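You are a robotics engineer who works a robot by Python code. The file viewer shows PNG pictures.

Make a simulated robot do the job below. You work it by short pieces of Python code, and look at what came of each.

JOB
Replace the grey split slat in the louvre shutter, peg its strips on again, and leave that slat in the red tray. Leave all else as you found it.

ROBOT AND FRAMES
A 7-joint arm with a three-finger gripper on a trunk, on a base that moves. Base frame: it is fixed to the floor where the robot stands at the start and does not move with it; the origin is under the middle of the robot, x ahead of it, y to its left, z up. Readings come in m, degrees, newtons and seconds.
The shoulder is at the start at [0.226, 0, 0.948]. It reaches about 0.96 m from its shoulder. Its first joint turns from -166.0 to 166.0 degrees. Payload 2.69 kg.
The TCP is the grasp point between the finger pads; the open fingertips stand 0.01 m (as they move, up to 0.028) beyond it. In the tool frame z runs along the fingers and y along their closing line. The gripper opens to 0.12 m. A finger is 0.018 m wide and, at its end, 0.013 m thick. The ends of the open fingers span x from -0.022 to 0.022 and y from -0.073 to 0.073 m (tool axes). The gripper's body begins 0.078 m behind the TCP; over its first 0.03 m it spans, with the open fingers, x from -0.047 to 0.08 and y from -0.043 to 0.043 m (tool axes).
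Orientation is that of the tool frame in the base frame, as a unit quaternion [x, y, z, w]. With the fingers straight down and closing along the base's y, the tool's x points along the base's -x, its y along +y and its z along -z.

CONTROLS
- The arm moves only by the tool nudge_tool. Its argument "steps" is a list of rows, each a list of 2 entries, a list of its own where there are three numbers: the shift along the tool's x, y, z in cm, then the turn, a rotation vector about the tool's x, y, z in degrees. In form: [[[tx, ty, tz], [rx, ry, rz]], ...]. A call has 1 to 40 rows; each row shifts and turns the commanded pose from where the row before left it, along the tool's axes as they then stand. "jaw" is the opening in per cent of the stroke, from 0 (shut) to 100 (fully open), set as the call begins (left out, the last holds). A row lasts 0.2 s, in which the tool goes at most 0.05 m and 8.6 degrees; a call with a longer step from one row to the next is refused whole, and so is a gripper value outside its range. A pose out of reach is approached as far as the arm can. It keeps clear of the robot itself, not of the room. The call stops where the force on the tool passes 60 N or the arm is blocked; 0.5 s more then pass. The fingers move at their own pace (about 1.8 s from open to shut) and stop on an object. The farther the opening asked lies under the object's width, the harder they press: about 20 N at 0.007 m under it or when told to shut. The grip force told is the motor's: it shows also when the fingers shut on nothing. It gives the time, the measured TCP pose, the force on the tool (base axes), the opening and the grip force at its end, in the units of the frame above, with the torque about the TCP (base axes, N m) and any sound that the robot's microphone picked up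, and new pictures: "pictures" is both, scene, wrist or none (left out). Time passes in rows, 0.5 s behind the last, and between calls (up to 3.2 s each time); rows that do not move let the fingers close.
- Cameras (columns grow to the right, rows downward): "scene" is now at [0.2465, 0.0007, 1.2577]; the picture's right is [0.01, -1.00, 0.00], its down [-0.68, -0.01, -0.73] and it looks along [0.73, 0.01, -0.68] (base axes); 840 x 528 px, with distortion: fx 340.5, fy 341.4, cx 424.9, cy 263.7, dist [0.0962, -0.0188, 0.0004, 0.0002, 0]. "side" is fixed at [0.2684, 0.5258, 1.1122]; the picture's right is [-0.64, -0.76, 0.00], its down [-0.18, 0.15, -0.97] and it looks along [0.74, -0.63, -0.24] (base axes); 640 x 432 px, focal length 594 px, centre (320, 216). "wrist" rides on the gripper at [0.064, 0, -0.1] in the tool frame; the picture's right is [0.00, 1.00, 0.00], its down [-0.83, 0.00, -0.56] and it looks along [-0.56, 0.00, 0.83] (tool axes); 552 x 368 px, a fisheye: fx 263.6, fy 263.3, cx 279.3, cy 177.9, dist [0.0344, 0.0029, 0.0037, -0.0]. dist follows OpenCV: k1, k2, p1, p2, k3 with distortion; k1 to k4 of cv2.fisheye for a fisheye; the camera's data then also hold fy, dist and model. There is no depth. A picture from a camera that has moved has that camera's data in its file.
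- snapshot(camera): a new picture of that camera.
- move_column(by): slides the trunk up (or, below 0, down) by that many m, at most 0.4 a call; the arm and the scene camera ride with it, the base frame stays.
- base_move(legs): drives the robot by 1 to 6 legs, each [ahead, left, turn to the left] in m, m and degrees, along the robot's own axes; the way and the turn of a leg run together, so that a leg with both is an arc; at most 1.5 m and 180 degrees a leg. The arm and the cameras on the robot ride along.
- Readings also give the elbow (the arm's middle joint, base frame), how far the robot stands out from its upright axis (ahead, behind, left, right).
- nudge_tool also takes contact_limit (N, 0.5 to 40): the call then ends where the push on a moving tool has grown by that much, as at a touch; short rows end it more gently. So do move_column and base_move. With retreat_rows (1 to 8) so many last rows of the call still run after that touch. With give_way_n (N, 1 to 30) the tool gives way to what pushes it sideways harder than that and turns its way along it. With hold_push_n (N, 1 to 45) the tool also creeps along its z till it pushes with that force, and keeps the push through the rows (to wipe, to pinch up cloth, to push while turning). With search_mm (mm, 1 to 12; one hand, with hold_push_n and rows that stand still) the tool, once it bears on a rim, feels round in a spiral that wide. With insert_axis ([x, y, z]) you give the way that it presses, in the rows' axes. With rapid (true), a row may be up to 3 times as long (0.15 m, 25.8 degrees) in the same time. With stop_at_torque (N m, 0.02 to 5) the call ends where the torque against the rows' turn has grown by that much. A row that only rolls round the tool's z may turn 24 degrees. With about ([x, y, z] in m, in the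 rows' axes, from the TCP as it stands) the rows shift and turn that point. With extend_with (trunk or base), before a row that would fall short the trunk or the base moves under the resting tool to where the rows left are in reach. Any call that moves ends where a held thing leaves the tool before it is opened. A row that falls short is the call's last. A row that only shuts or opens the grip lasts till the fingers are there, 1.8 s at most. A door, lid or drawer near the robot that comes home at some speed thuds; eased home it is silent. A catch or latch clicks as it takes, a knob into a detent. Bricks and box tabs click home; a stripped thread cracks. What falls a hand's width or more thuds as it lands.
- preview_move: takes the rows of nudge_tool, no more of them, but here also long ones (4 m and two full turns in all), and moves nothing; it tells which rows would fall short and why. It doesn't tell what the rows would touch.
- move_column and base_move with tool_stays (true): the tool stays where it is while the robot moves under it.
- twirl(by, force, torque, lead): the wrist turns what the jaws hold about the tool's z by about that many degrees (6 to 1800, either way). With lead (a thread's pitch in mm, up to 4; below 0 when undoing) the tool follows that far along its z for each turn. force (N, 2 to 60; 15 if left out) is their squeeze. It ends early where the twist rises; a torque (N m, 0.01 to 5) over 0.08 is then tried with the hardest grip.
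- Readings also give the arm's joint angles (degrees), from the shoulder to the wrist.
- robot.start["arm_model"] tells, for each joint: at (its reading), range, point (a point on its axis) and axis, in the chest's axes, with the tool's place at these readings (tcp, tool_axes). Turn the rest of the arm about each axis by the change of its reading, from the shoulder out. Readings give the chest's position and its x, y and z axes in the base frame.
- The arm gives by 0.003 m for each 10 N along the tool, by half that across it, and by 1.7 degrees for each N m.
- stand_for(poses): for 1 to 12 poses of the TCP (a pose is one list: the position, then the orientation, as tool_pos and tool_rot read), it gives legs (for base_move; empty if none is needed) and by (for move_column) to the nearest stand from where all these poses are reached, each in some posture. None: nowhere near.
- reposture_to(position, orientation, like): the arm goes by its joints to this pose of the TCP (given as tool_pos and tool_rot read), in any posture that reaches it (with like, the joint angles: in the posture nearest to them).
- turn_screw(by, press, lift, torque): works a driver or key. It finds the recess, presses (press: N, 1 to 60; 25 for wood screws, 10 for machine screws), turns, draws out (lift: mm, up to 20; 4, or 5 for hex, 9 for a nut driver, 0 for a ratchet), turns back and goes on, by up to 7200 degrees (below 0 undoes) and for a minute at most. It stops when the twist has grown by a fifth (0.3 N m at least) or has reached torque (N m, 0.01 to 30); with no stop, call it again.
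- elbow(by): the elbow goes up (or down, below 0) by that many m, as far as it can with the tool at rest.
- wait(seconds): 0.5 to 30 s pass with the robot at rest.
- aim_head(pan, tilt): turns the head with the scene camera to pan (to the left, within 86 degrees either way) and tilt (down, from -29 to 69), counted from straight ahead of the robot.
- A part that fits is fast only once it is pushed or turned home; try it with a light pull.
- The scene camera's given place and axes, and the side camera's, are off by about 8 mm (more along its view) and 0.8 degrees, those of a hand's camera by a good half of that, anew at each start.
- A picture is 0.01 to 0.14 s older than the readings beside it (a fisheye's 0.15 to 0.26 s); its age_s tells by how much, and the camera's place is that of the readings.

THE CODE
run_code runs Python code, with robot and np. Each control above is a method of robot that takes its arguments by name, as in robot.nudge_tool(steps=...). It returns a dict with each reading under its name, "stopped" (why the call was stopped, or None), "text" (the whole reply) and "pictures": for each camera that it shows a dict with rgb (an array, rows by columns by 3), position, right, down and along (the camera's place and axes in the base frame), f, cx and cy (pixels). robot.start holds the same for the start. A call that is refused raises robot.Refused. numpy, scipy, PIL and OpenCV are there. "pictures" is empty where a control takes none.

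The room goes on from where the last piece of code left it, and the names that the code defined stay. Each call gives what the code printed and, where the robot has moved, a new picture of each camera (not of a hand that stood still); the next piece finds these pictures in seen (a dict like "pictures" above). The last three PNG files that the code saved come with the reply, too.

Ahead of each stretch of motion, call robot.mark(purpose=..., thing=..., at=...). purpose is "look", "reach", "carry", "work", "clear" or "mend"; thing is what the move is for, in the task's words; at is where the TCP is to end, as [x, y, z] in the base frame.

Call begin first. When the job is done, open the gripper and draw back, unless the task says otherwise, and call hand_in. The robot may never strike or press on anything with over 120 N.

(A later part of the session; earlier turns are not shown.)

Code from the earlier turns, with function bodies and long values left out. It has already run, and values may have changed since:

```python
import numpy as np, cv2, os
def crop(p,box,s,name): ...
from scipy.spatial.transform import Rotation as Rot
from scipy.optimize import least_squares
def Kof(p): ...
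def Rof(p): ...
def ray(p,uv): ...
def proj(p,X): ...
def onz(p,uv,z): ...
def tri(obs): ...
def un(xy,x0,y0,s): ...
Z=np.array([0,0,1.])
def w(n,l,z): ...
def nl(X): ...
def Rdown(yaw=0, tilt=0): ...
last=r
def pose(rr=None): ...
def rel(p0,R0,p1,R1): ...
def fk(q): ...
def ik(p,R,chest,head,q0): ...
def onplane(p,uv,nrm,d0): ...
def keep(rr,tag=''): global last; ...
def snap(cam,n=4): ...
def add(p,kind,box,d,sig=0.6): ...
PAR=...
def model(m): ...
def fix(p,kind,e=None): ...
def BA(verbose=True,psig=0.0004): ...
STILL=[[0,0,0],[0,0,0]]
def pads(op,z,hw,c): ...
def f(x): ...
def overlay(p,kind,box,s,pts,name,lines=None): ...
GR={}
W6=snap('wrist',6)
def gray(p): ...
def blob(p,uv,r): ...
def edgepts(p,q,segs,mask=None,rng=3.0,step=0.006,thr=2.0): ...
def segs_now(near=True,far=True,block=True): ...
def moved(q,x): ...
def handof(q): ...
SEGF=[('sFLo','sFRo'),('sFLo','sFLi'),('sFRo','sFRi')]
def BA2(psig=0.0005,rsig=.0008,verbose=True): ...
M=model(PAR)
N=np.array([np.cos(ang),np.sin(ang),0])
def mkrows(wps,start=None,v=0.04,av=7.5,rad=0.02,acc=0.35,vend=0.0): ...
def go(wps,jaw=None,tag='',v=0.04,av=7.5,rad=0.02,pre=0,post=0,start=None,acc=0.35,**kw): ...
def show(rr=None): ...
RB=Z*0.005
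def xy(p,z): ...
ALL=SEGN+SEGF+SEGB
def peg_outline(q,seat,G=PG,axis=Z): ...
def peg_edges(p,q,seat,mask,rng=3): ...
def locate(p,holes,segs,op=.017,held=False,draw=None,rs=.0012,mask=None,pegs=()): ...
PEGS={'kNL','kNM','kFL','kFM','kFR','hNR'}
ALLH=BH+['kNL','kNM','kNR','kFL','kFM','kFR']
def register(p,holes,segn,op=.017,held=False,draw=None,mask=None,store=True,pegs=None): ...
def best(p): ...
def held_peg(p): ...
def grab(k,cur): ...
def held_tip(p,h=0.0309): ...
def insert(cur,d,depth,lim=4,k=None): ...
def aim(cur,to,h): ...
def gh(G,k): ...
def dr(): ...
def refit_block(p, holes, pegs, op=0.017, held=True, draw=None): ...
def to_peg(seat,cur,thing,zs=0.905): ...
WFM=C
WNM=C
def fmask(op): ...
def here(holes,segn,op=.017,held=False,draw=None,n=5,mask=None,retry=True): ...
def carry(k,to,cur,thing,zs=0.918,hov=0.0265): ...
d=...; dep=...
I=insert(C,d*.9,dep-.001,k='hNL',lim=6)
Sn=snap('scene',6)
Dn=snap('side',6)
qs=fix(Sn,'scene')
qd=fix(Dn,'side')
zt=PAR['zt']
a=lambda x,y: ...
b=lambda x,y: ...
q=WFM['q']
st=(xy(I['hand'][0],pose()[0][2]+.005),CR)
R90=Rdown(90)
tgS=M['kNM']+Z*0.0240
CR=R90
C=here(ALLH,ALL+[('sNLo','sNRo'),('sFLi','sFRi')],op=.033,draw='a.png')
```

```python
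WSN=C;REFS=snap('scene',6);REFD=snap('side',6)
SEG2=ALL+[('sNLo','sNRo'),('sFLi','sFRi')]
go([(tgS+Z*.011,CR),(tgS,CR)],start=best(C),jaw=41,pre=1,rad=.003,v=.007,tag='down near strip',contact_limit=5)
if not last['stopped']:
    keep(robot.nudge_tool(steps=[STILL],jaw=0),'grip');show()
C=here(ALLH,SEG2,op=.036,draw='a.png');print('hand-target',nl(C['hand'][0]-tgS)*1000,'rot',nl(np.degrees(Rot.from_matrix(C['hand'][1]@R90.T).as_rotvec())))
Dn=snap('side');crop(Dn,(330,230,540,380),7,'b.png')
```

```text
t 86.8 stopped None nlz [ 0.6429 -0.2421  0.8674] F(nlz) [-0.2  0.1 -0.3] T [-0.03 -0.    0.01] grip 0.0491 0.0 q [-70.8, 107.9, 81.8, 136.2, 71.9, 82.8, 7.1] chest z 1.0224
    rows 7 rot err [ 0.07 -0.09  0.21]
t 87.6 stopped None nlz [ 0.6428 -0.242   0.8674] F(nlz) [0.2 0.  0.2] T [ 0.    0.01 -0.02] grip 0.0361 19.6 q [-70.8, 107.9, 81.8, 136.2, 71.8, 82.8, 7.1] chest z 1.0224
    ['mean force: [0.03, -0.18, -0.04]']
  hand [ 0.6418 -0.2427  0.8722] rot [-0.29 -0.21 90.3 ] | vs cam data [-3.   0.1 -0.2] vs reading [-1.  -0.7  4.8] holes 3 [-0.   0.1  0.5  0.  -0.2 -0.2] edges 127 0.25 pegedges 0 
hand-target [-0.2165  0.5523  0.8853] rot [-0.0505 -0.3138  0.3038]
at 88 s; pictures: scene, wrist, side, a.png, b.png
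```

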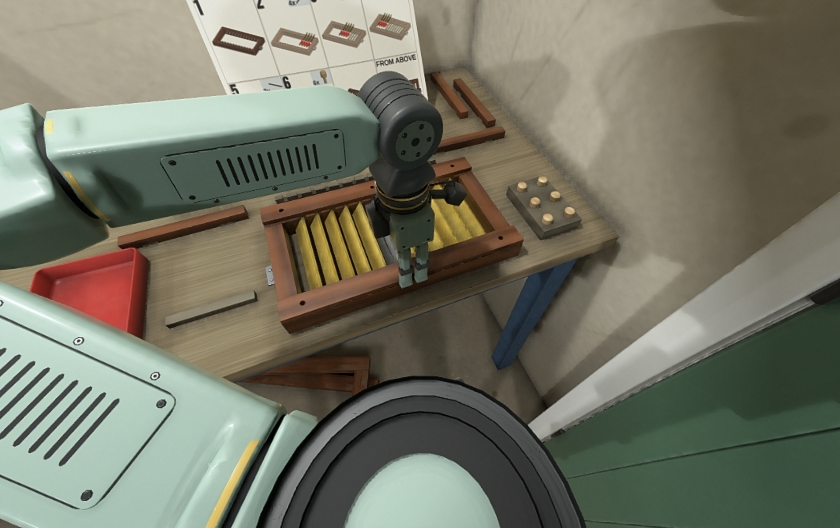

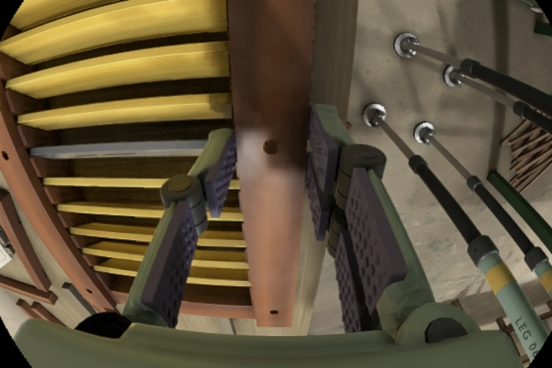

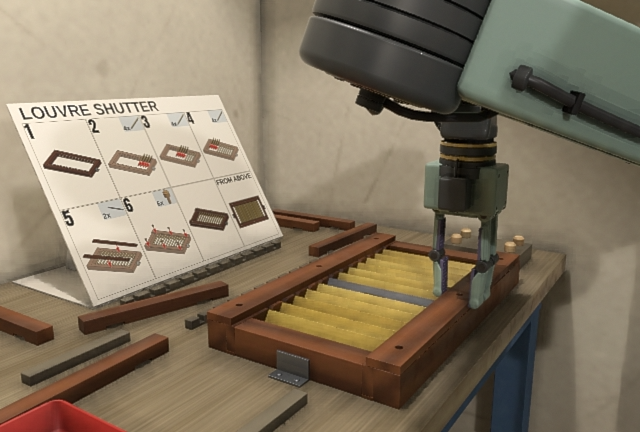

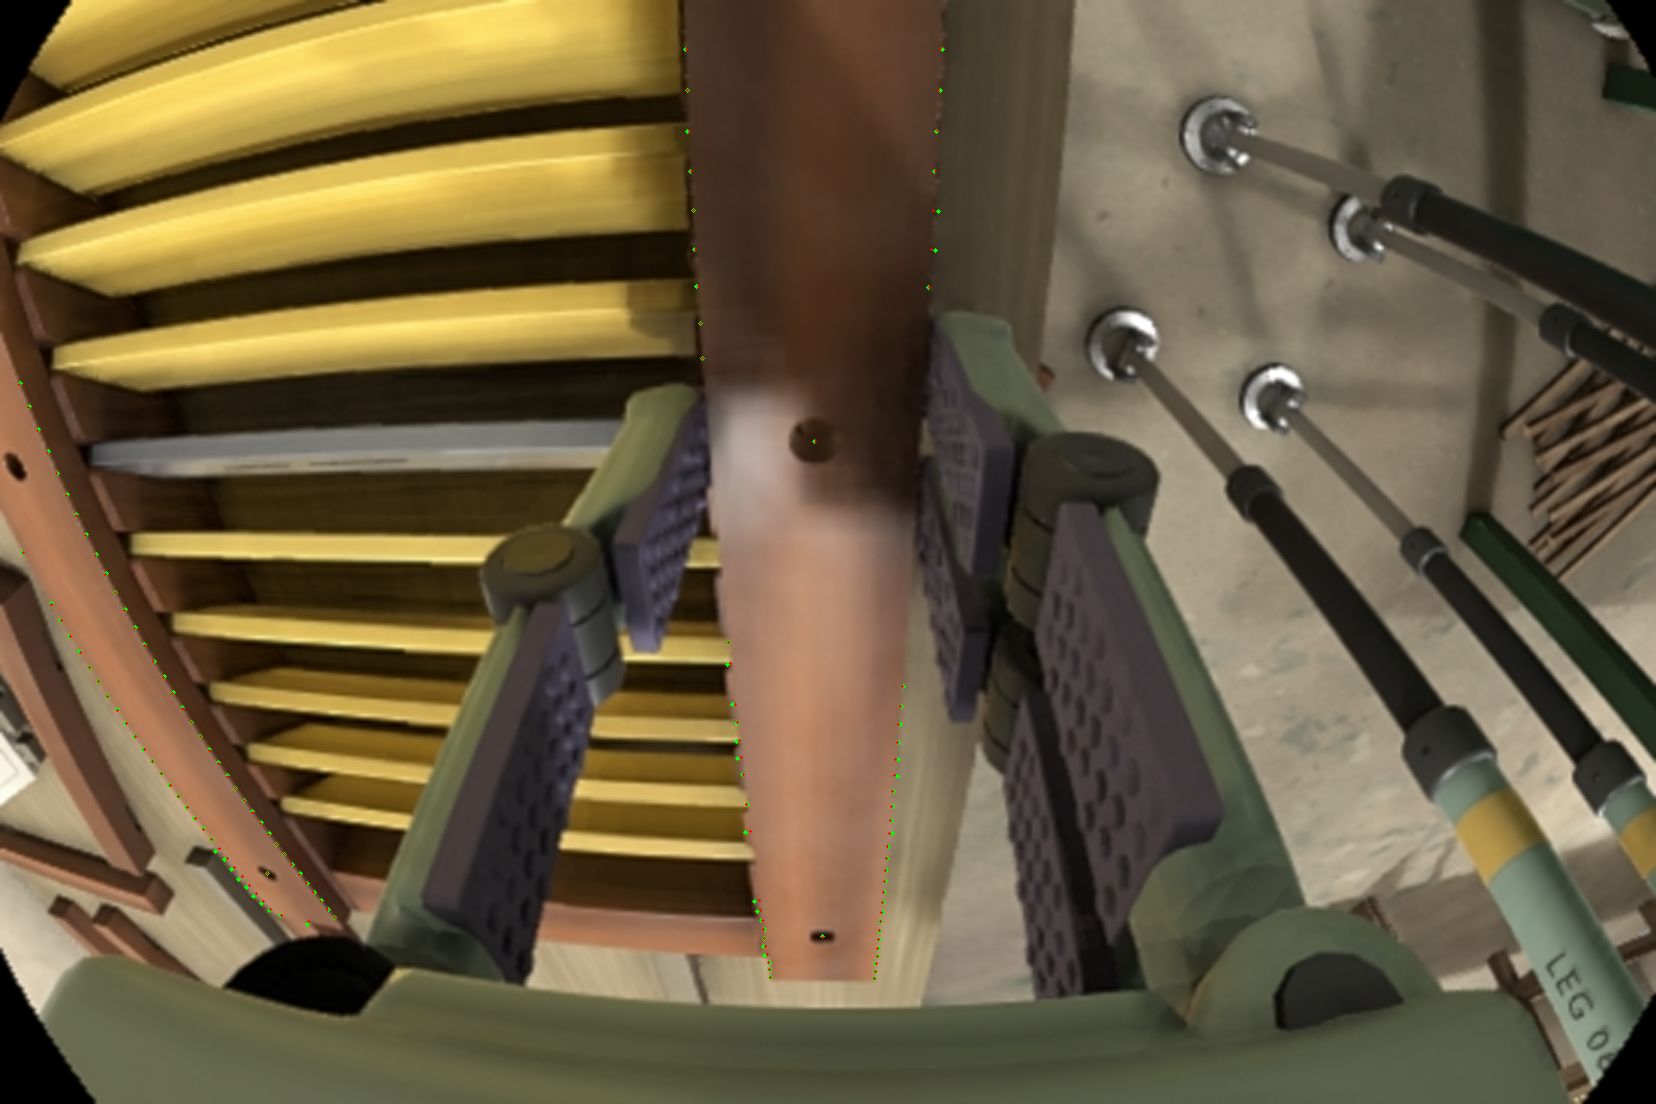

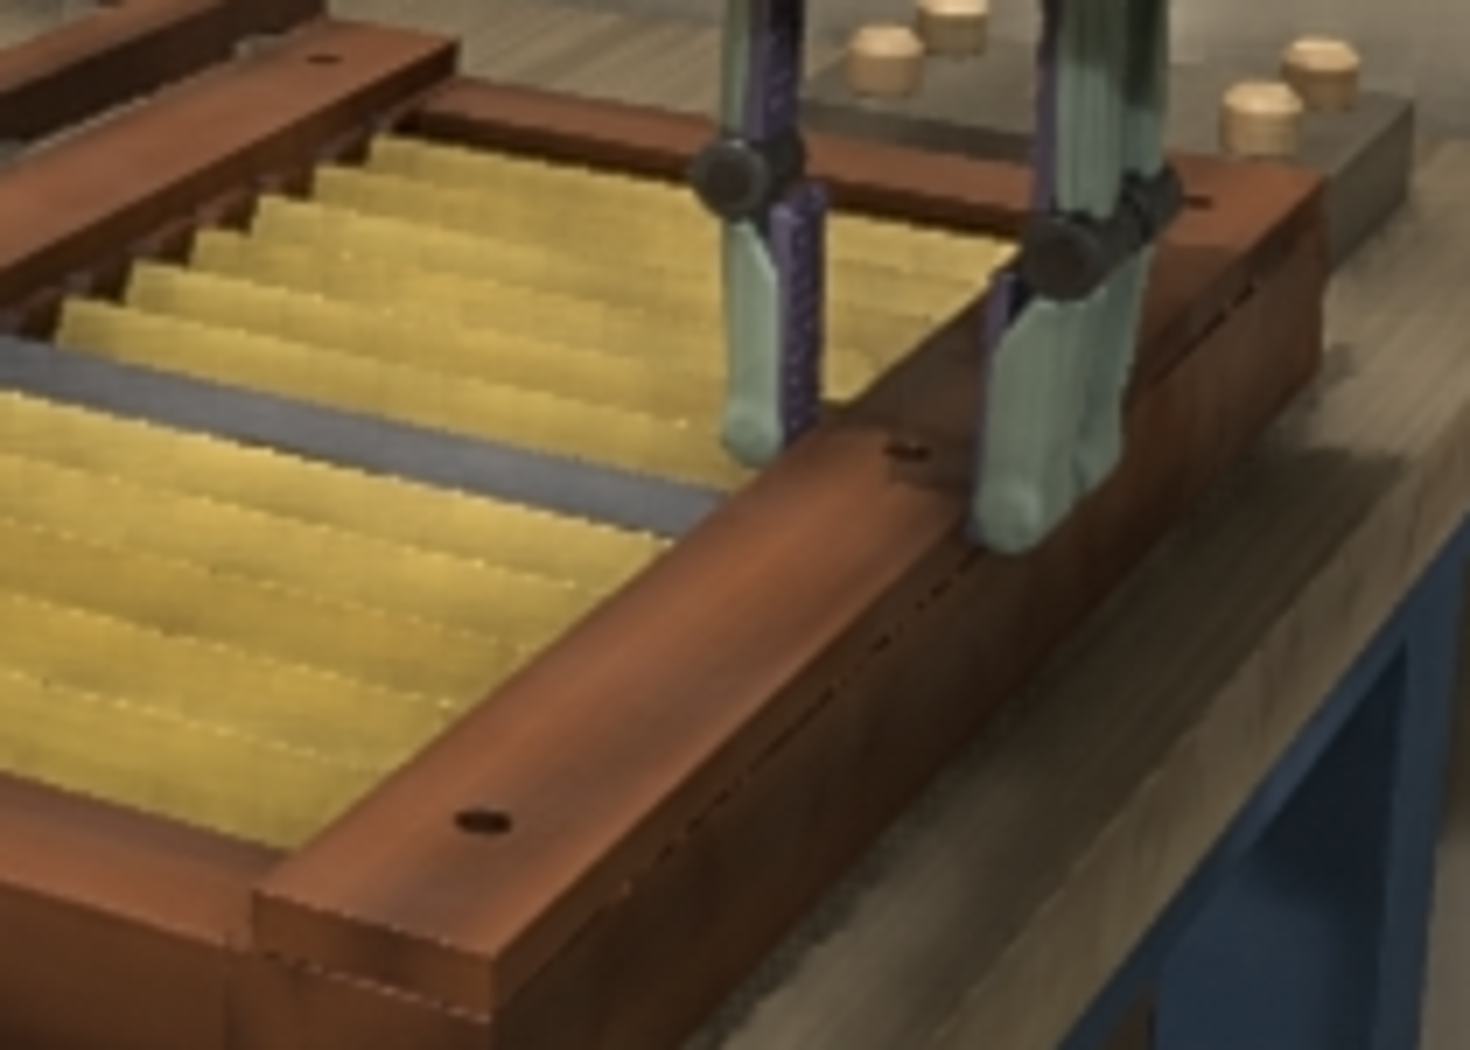

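```python
GSN=C;st=best(C)
e=st[0]-N*.011
robot.mark(purpose='carry',thing='near strip',at=list(e-RB))
go([(st[0]+Z*.0015-N*.002,CR),(e+Z*.0015+N*.002,CR),(e,CR)],start=st,rad=.002,v=.004,tag='shift near strip',contact_limit=8,post=1)
C=here(['kFL','kFM'],SEGF+[('sFLi','sFRi')],op=.036,draw='a.png',retry=False);print('hand-start',nl(C['hand'][0]-st[0])*1000)
Dn=snap('side');crop(Dn,(330,230,540,420),6,'b.png')
```

```text
t 89.3 stopped None nlz [ 0.6315 -0.2414  0.8666] F(nlz) [-0.3  0.1  0.4] T [ 0.04 -0.    0.01] grip 0.0361 20.4 q [-71.3, 108.1, 81.1, 138.0, 71.4, 82.6, 5.8] chest z 1.0224
    rows 7 rot err [ 0.07 -0.09  0.05]
  hand [ 0.6319 -0.2424  0.8719] rot [-0.25 -0.19 90.42] | vs cam data [-1.1  0.3 -2.1] vs reading [ 0.4 -1.   5.3] holes 1 [-0.   0.1] edges 61 0.14 pegedges 0 
hand-start [-9.8583  0.2242 -0.3117]
at 89 s; pictures: scene, wrist, side, a.png, b.png
```

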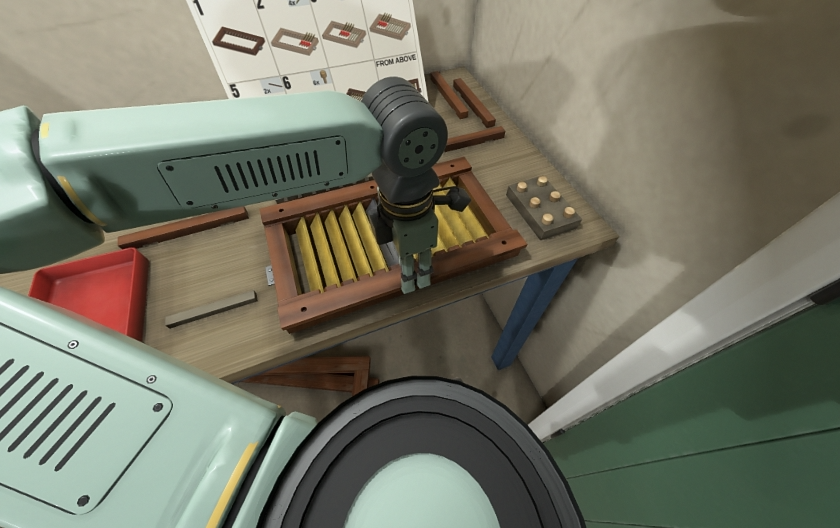

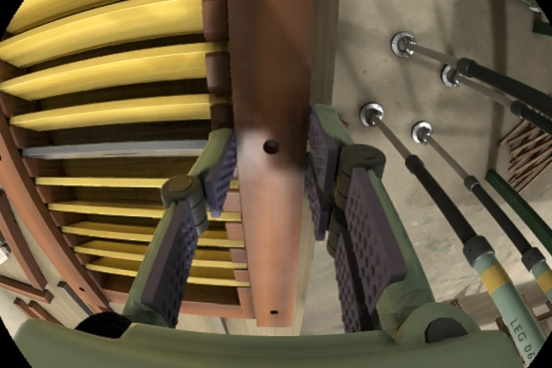

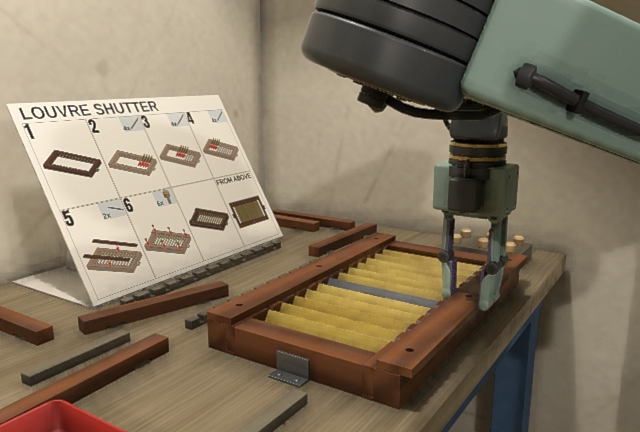

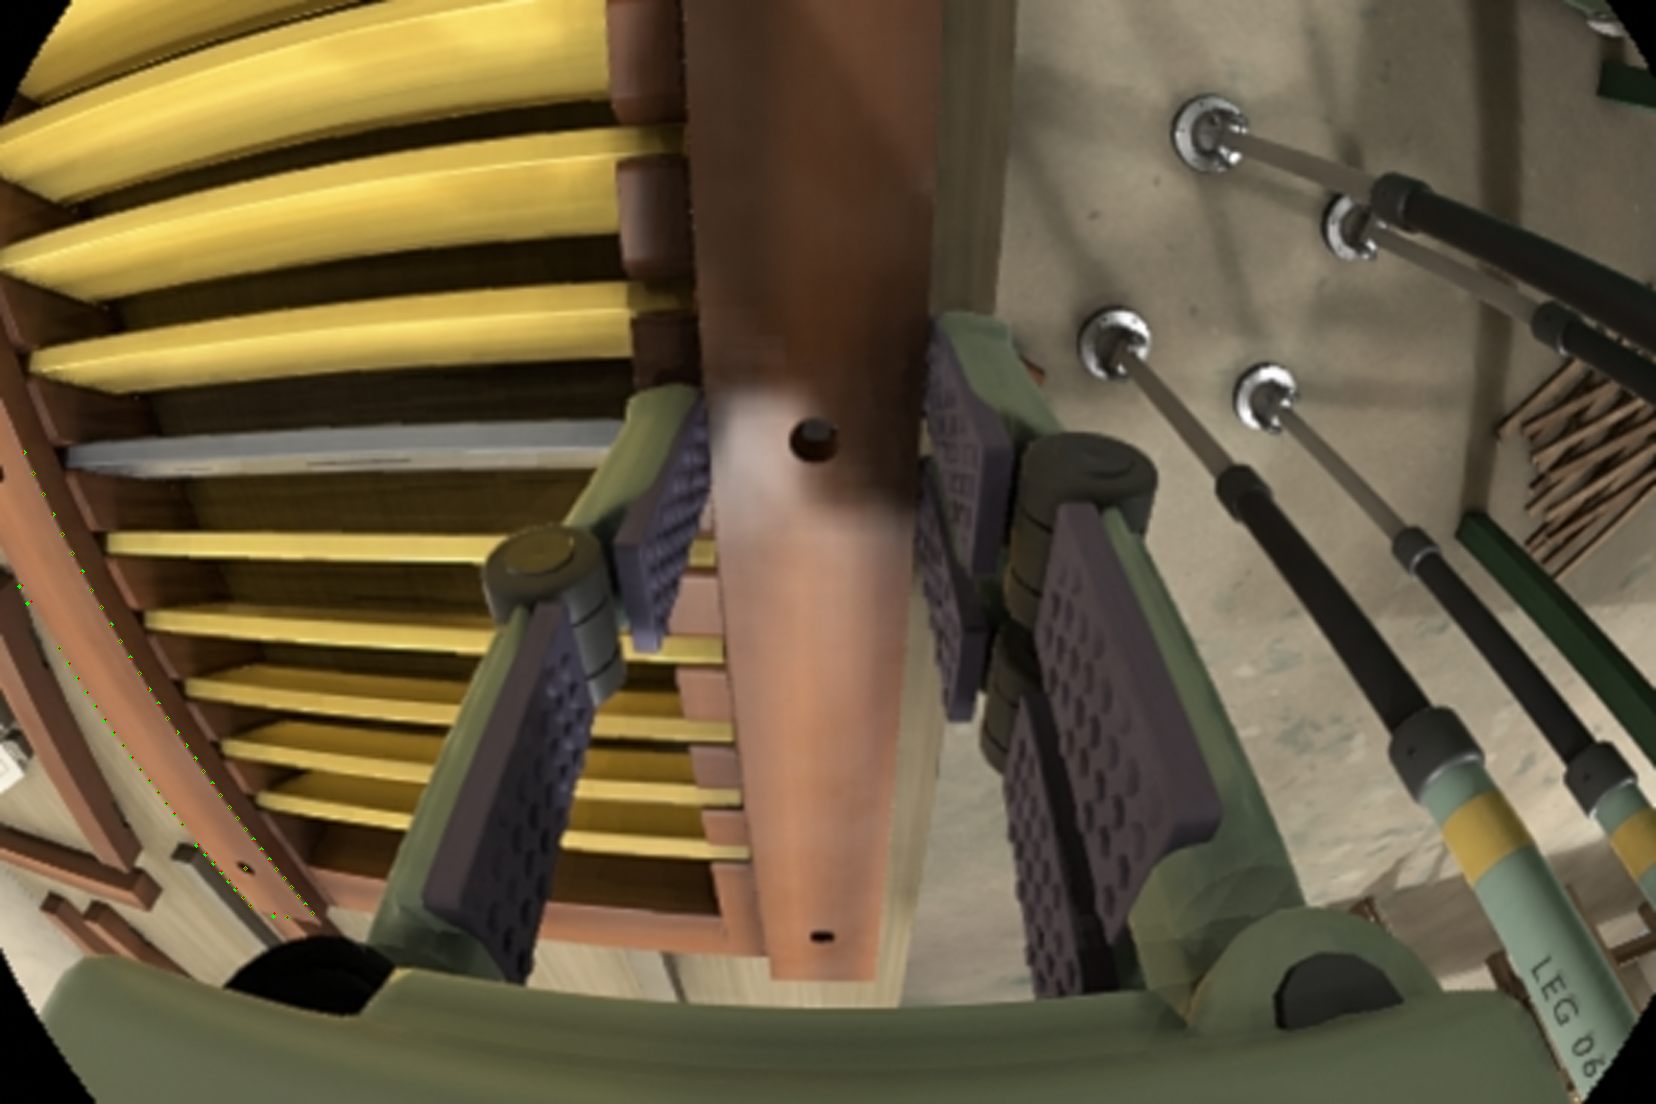

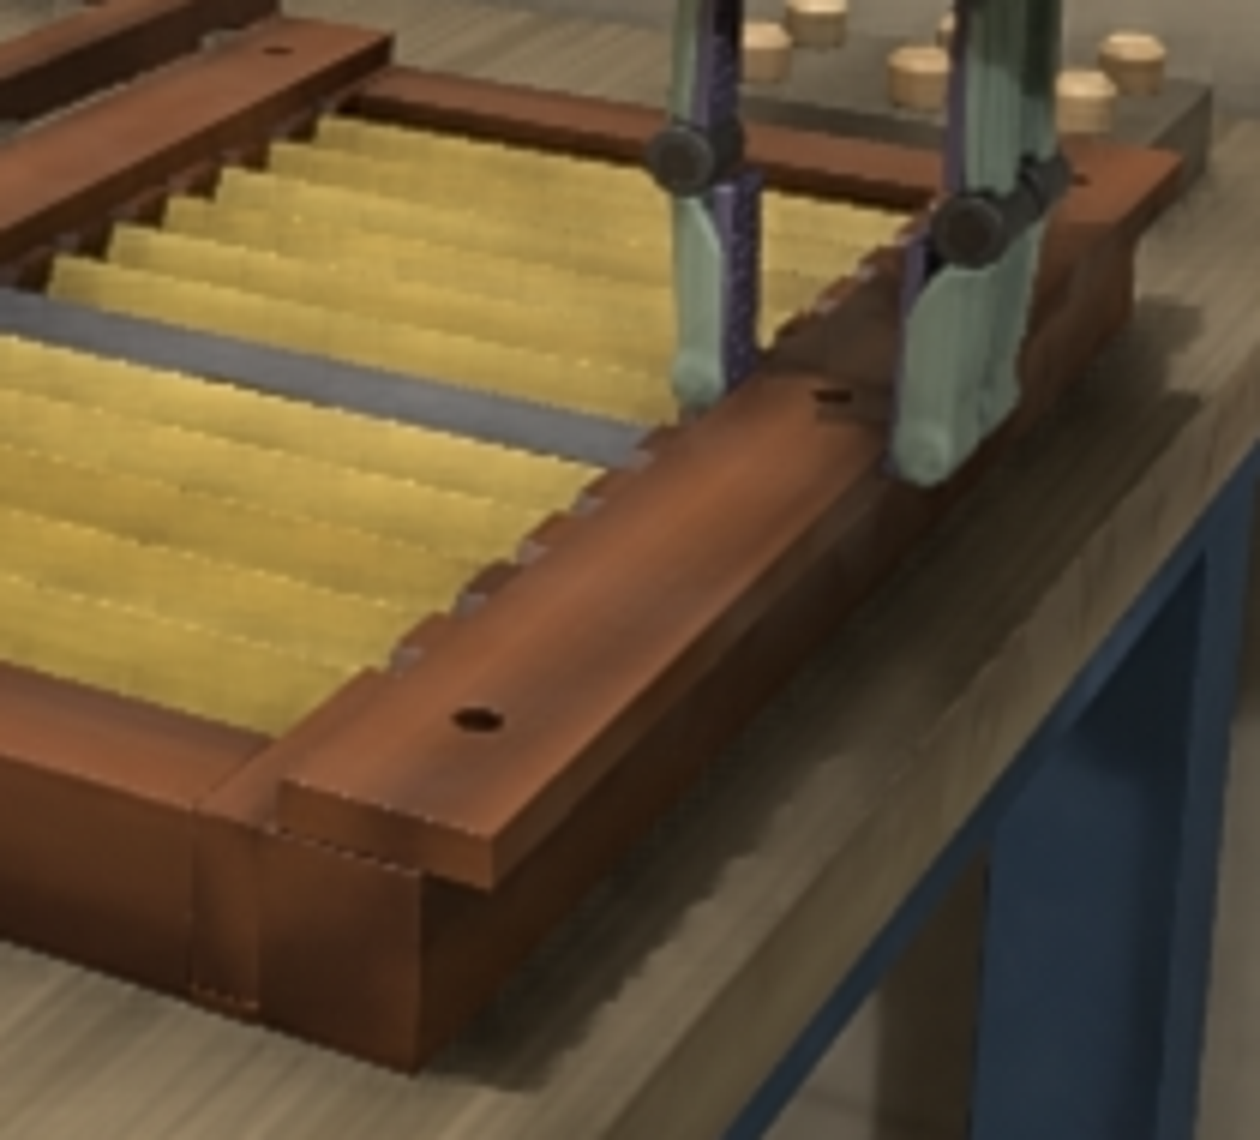

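```python
RSN=C;st=(e+Z*0,CR)
robot.mark(purpose='clear',thing='near strip',at=list(e-RB))
keep(robot.nudge_tool(steps=[STILL],jaw=41),'open');show()
tgF=M['kFM']+Z*0.0243
robot.mark(purpose='reach',thing='far strip',at=list(tgF-RB))
go([(xy(st[0],.899),CR),(xy(tgF,.899),CR),(tgF+Z*.012,CR)],start=st,rad=[.012,.008],v=[.02,.045,.012],tag='to far strip',post=2)
C=here(['kFL','kFM','kFR'],SEGF+[('sFLi','sFRi')],op=.049,draw='a.png');print('hand-target',nl(C['hand'][0]-tgF)*1000,'rot',nl(np.degrees(Rot.from_matrix(C['hand'][1]@R90.T).as_rotvec())))
WSF=C
```

```text
t 90.1 stopped None nlz [ 0.6315 -0.2414  0.8664] F(nlz) [-0.4 -0.8  0. ] T [ 0.03 -0.02 -0.03] grip 0.0498 0.1 q [-71.3, 108.1, 81.1, 138.0, 71.4, 82.5, 5.7] chest z 1.0224
    ['mean force: [-0.46, -0.31, -0.06]']
t 92.7 stopped None nlz [ 0.8453 -0.243   0.8768] F(nlz) [-0.2  0.1  0.5] T [0.01 0.02 0.01] grip 0.0498 0.1 q [-55.7, 104.7, 89.8, 97.0, 75.5, 88.5, 31.6] chest z 1.0224
    ['mean force: [0.06, 0.05, 0.05]']
    rows 12 rot err [ 0.16 -0.02  0.05]
  hand [ 0.8459 -0.2437  0.8819] rot [-0.09 -0.23 90.48] | vs cam data [-1.1  0.8 -0.3] vs reading [ 0.6 -0.7  5.1] holes 2 [-0.2  0.1 -0.1 -0. ] edges 88 0.19 pegedges 0 
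hand-target [ 0.0836 -0.4993 10.256 ] rot [ 0.0889 -0.2005  0.4803]
at 93 s; pictures: scene, wrist, side, a.png
```

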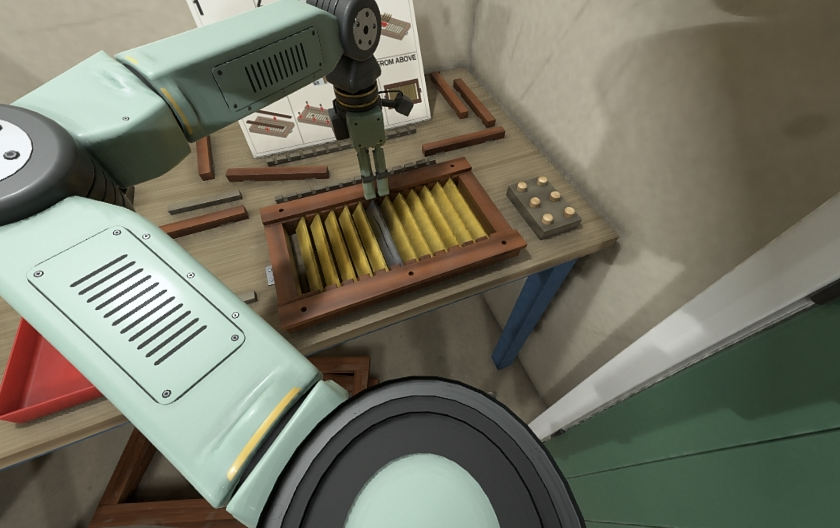

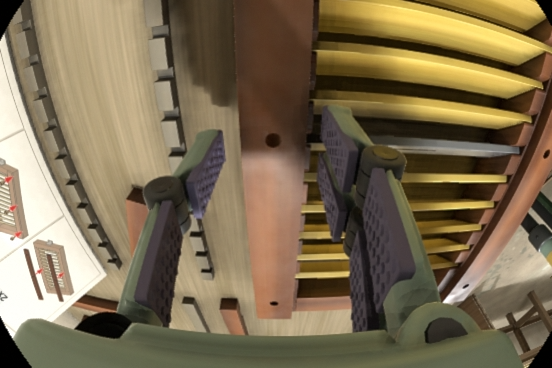

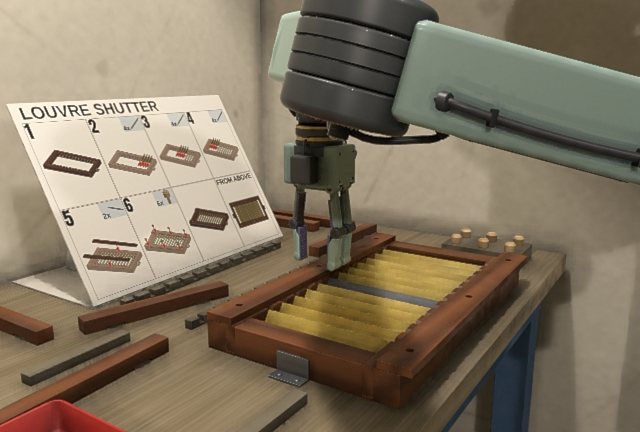

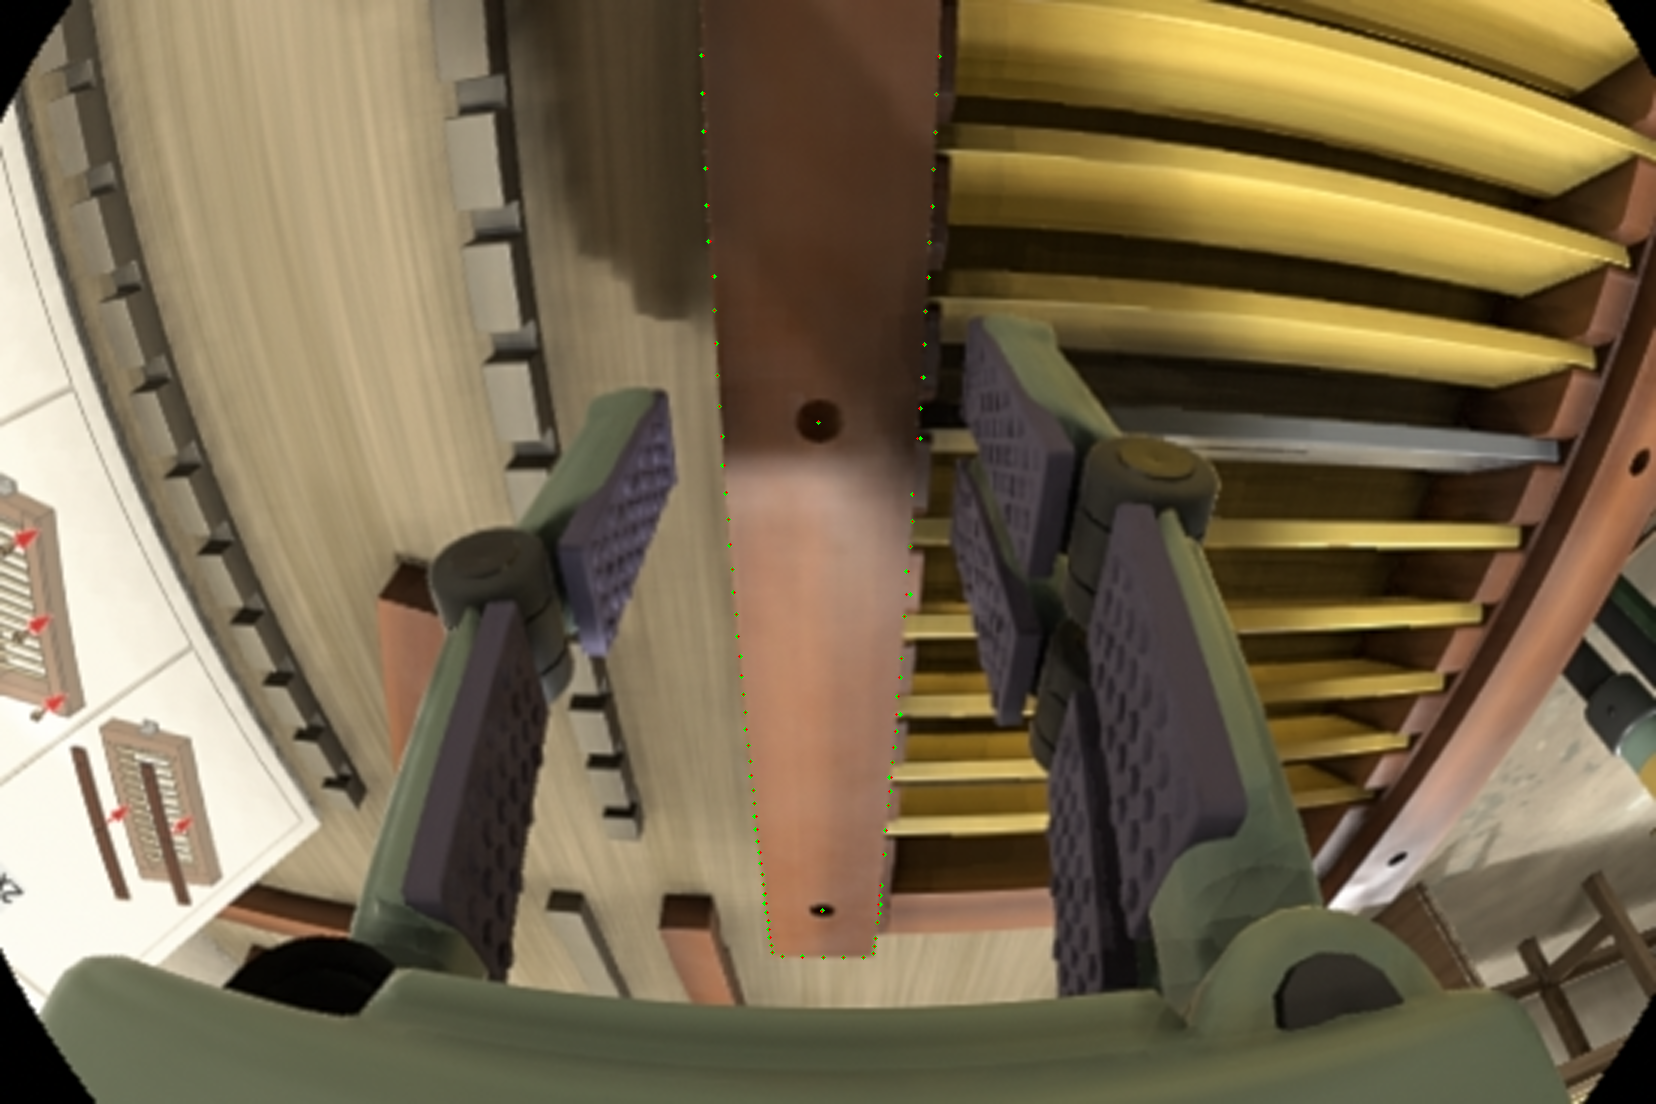

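```python
go([(tgF+Z*.006,CR),(tgF,CR)],start=best(C),rad=.002,v=.007,tag='down far strip',contact_limit=5)
if not last['stopped']:
    keep(robot.nudge_tool(steps=[STILL],jaw=0),'grip');show()
    C=here(['kFL','kFM','kFR'],SEGF+[('sFLi','sFRi')],op=.036,retry=False);print('hand-target',nl(C['hand'][0]-tgF)*1000,'rot',nl(np.degrees(Rot.from_matrix(C['hand'][1]@R90.T).as_rotvec())))
    GSF=C
    if abs(last['grip_width']-.036)<.001:
        st=best(C);eF=st[0]+N*.011
        robot.mark(purpose='carry',thing='far strip',at=list(eF-RB))
        go([(st[0]+Z*.0015+N*.002,CR),(eF+Z*.0015-N*.002,CR),(eF,CR)],start=st,rad=.002,v=.004,tag='shift far strip',contact_limit=8,post=1)
        RSF=snap('wrist',6);Dn=snap('side');crop(Dn,(195,220,405,380),6,'b.png');crop(RSF,(200,0,552,330),4,'a.png')
```

```text
t 94.1 stopped None nlz [ 0.8459 -0.2419  0.8674] F(nlz) [-0.3  0.1  0. ] T [-0.   -0.01 -0.04] grip 0.0498 0.1 q [-55.9, 104.0, 90.5, 97.4, 76.3, 87.8, 31.5] chest z 1.0224
    rows 5 rot err [ 0.07 -0.09  0.05]
t 95.2 stopped None nlz [ 0.8458 -0.2419  0.8676] F(nlz) [-0.6 -0.  -0.8] T [0.04 0.01 0.01] grip 0.0358 19.7 q [-55.9, 104.0, 90.5, 97.4, 76.3, 87.8, 31.5] chest z 1.0224
    ['mean force: [-0.25, -0.18, 0.31]']
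  hand [ 0.8454 -0.2425  0.8726] rot [-0.16 -0.15 90.38] | vs cam data [-2.5  1.3 -1.6] vs reading [-0.4 -0.6  5. ] holes 2 [-0.4  0.2 -0.1 -0. ] edges 70 0.23 pegedges 0 
hand-target [-0.4943  0.7256  0.9291] rot [-0.0088 -0.1949  0.3776]
t 96.8 stopped None nlz [ 0.8564 -0.2415  0.8688] F(nlz) [-0.2  0.6  0.9] T [0.02 0.02 0.02] grip 0.0358 19.6 q [-54.9, 103.8, 90.8, 94.9, 76.4, 88.1, 33.0] chest z 1.0224
    rows 7 rot err [ 0.07 -0.09  0.05]
at 97 s; pictures: scene, wrist, side, b.png, a.png
```

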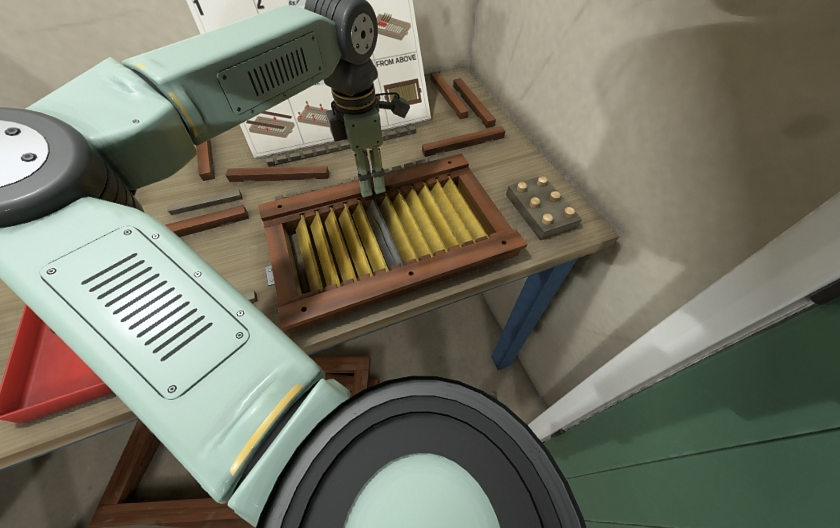

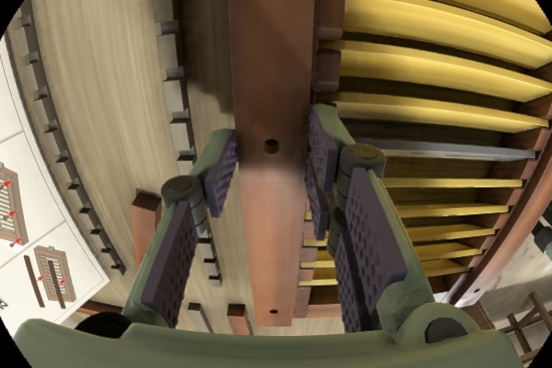

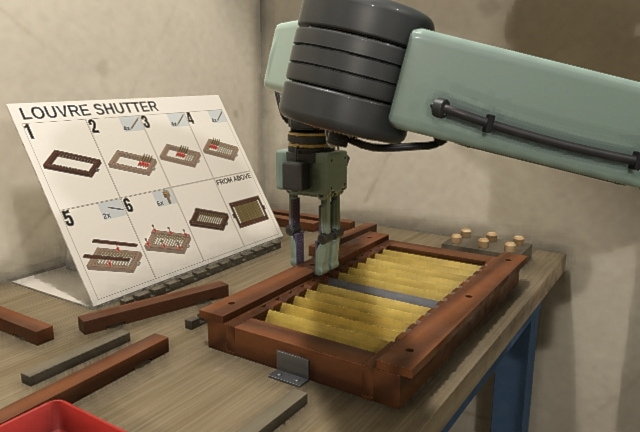

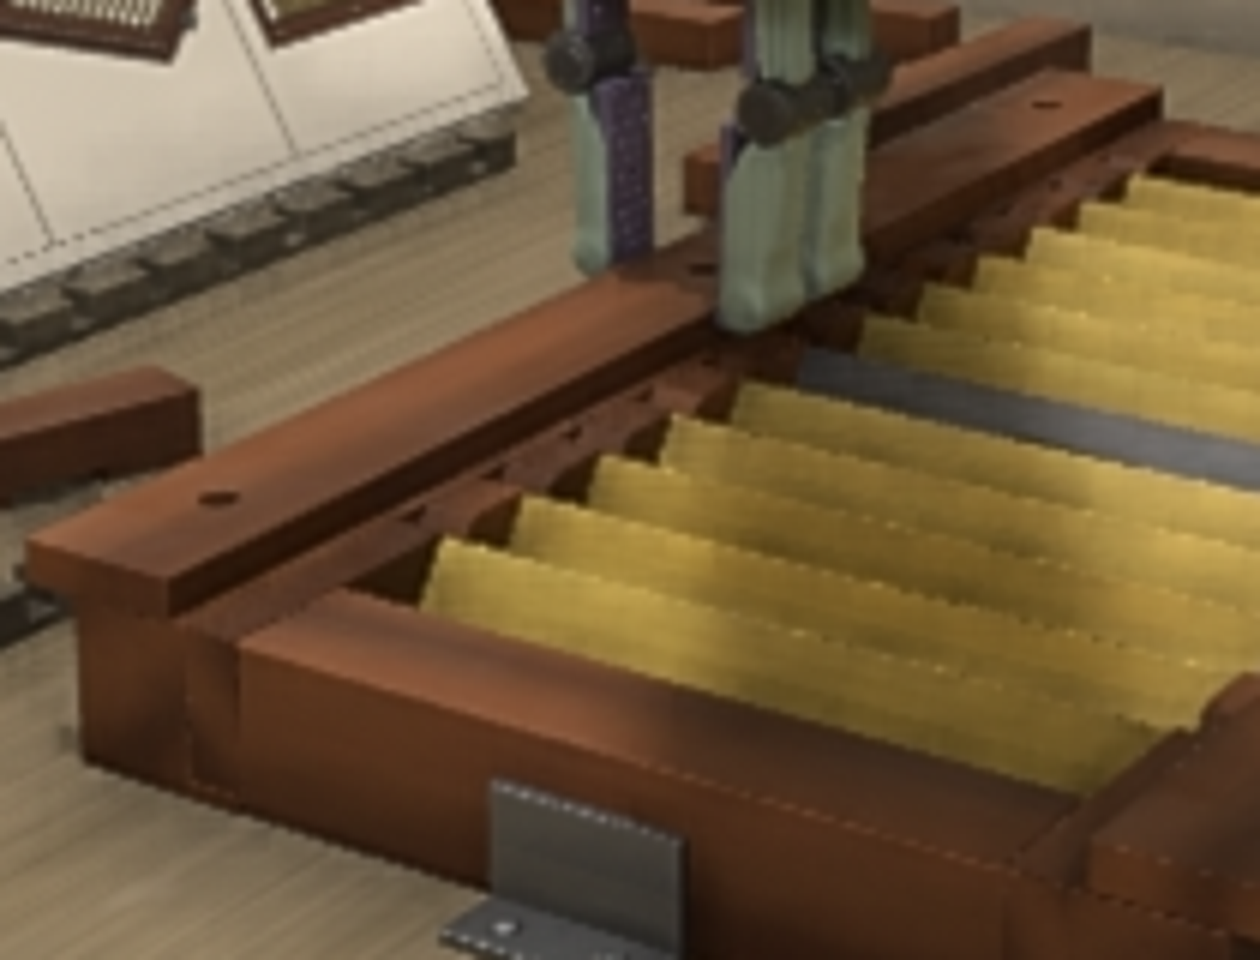

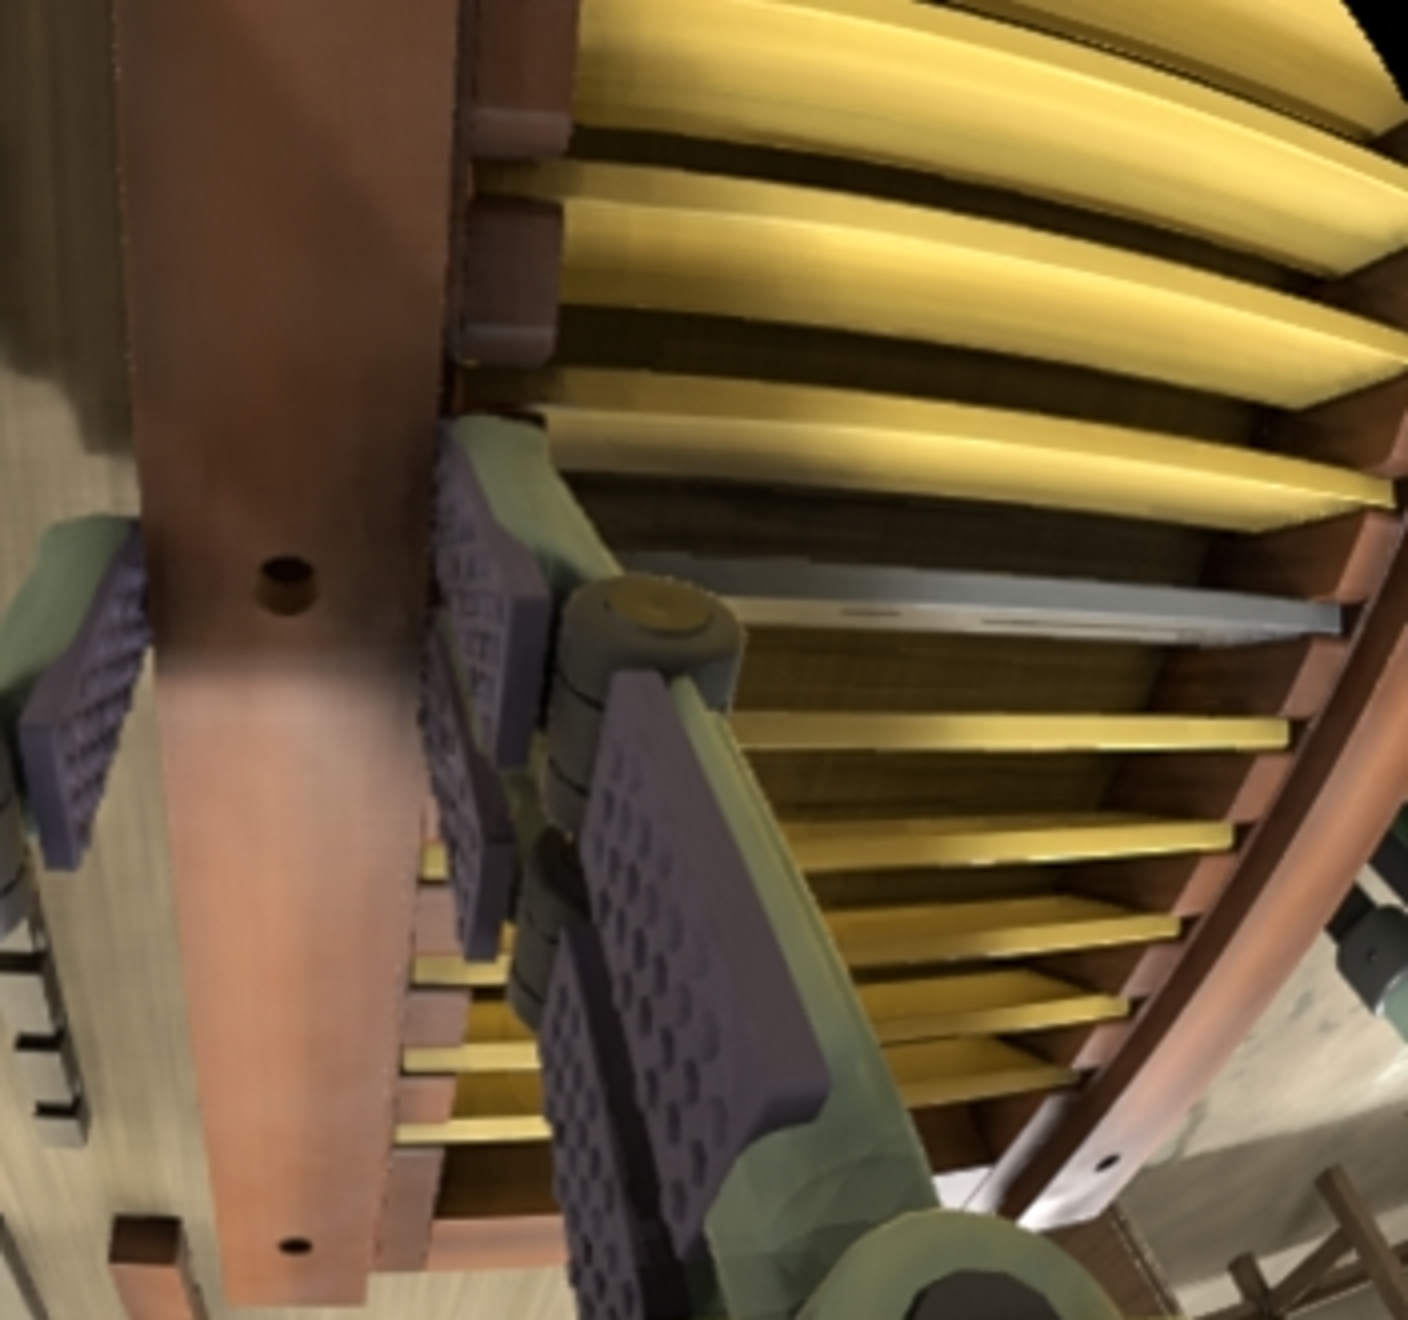

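```python
cen=np.array([PAR['cx'],PAR['cy'],0]);n0,l0,_=nl(cen);print(n0,l0)
SL=dict(l=.0048,z=.8343,th=35.,t=.0058,w=.034,pitch=.0272)
def corners(i,s=None):
    s=s or SL;th=np.radians(s['th']);u=np.array([-np.sin(th),np.cos(th)]);m=np.array([np.cos(th),np.sin(th)]);T=np.array([l0+s['l']+i*s['pitch'],s['z']])
    A=T+m*s['t']/2;B=T-m*s['t']/2;return np.array([A,B,B-u*s['w'],A-u*s['w']])
def cross(a,b): return a[0]*b[1]-a[1]*b[0]
def visible(c,P,idx):
    for i in idx:
        Q=corners(i)
        for j in range(4):
            a,b=Q[j],Q[(j+1)%4];d=P-c;e=b-a;den=cross(d,e)
            if abs(den)<1e-12: continue
            t=cross(a-c,e)/den;s=cross(a-c,d)/den
            if 0<t<.995 and -.02<s<1.02: return False
    return True
def slat_edges(p,op,idx=range(-6,6),rng=2.5,mask=None,skip=()):
    q=p['q'];c=nl(q['position'])[1:];out=[];mask=fmask(op) if mask is None else mask
    for i in idx:
        if i in skip: continue
        Q=corners(i);angs=np.arctan2(Q[:,0]-c[0],c[1]-Q[:,1])
        for j in range(4):
            if not visible(c,Q[j],[k for k in idx if k not in skip]): continue
            if np.sort(np.abs(angs-angs[j]))[1]*264<5: continue
            hw=.06 if j>1 else .07
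            for X,v,nv,si,g in edgepts(p,q,[(w(n0-hw,*Q[j]),w(n0+hw,*Q[j]))],mask,rng=rng,step=.012,thr=4): out.append((i,j,nl(X)[0],v,nv))
    return out
pics=[(WFM,.033),(WNM,.033),(WSN,.033),(GSN,.036),(WSF,.049),(GR['FM'],.017),(GR['NM'],.017),(GR['NL'],.017),(W6,.017),(GR['FL'],.017)]
for rng in (4,2.5,2):
    EE=[slat_edges(p,op,rng=rng) for p,op in pics];ks=list(SL)
    def f(x):
        s=dict(zip(ks,x));cs={i:corners(i,s) for i in range(-6,6)};r=[]
        for (p,op),E in zip(pics,EE):
            X=[w(n,*cs[i][j]) for i,j,n,v,nv in E];r.append(((proj(p['q'],X)-[e[3] for e in E])*[e[4] for e in E]).sum(1))
        return np.concatenate(r)
    s=least_squares(f,[SL[k] for k in ks],x_scale=[.001,.001,1,.001,.001,.001],loss='cauchy',f_scale=.6);SL.update(zip(ks,s.x));print({k:round(float(v),5) for k,v in SL.items()},len(s.fun),np.median(np.abs(s.fun)))
def slines(idx=range(-6,6),hw=.09): return [(w(n0-hw,*c),w(n0+hw,*c)) for i in idx for c in corners(i)]
overlay(WSF['q']|{'rgb':WSF['rgb']},None,(300,0,552,290),5,[],'a.png',slines(range(-2,3)))
overlay(WFM['q']|{'rgb':WFM['rgb']},None,(150,0,420,130),6,[],'b.png',slines(range(-2,3)))
print(corners(0))
```

```text
0.743933151492386 -0.24320483943111415
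{'l': 0.00439, 'z': 0.83506, 'th': 35.19399, 't': 0.00536, 'w': 0.03261, 'pitch': 0.02701} 630 0.38633047292145223
{'l': 0.00434, 'z': 0.83521, 'th': 35.06835, 't': 0.00537, 'w': 0.0325, 'pitch': 0.02697} 634 0.367828605268654
{'l': 0.00433, 'z': 0.83522, 'th': 35.06863, 't': 0.00536, 'w': 0.03254, 'pitch': 0.02697} 644 0.3723696114545715
[[-0.2367  0.8368]
 [-0.2411  0.8337]
 [-0.2224  0.8071]
 [-0.218   0.8101]]
at 97 s; pictures: a.png, b.png
```

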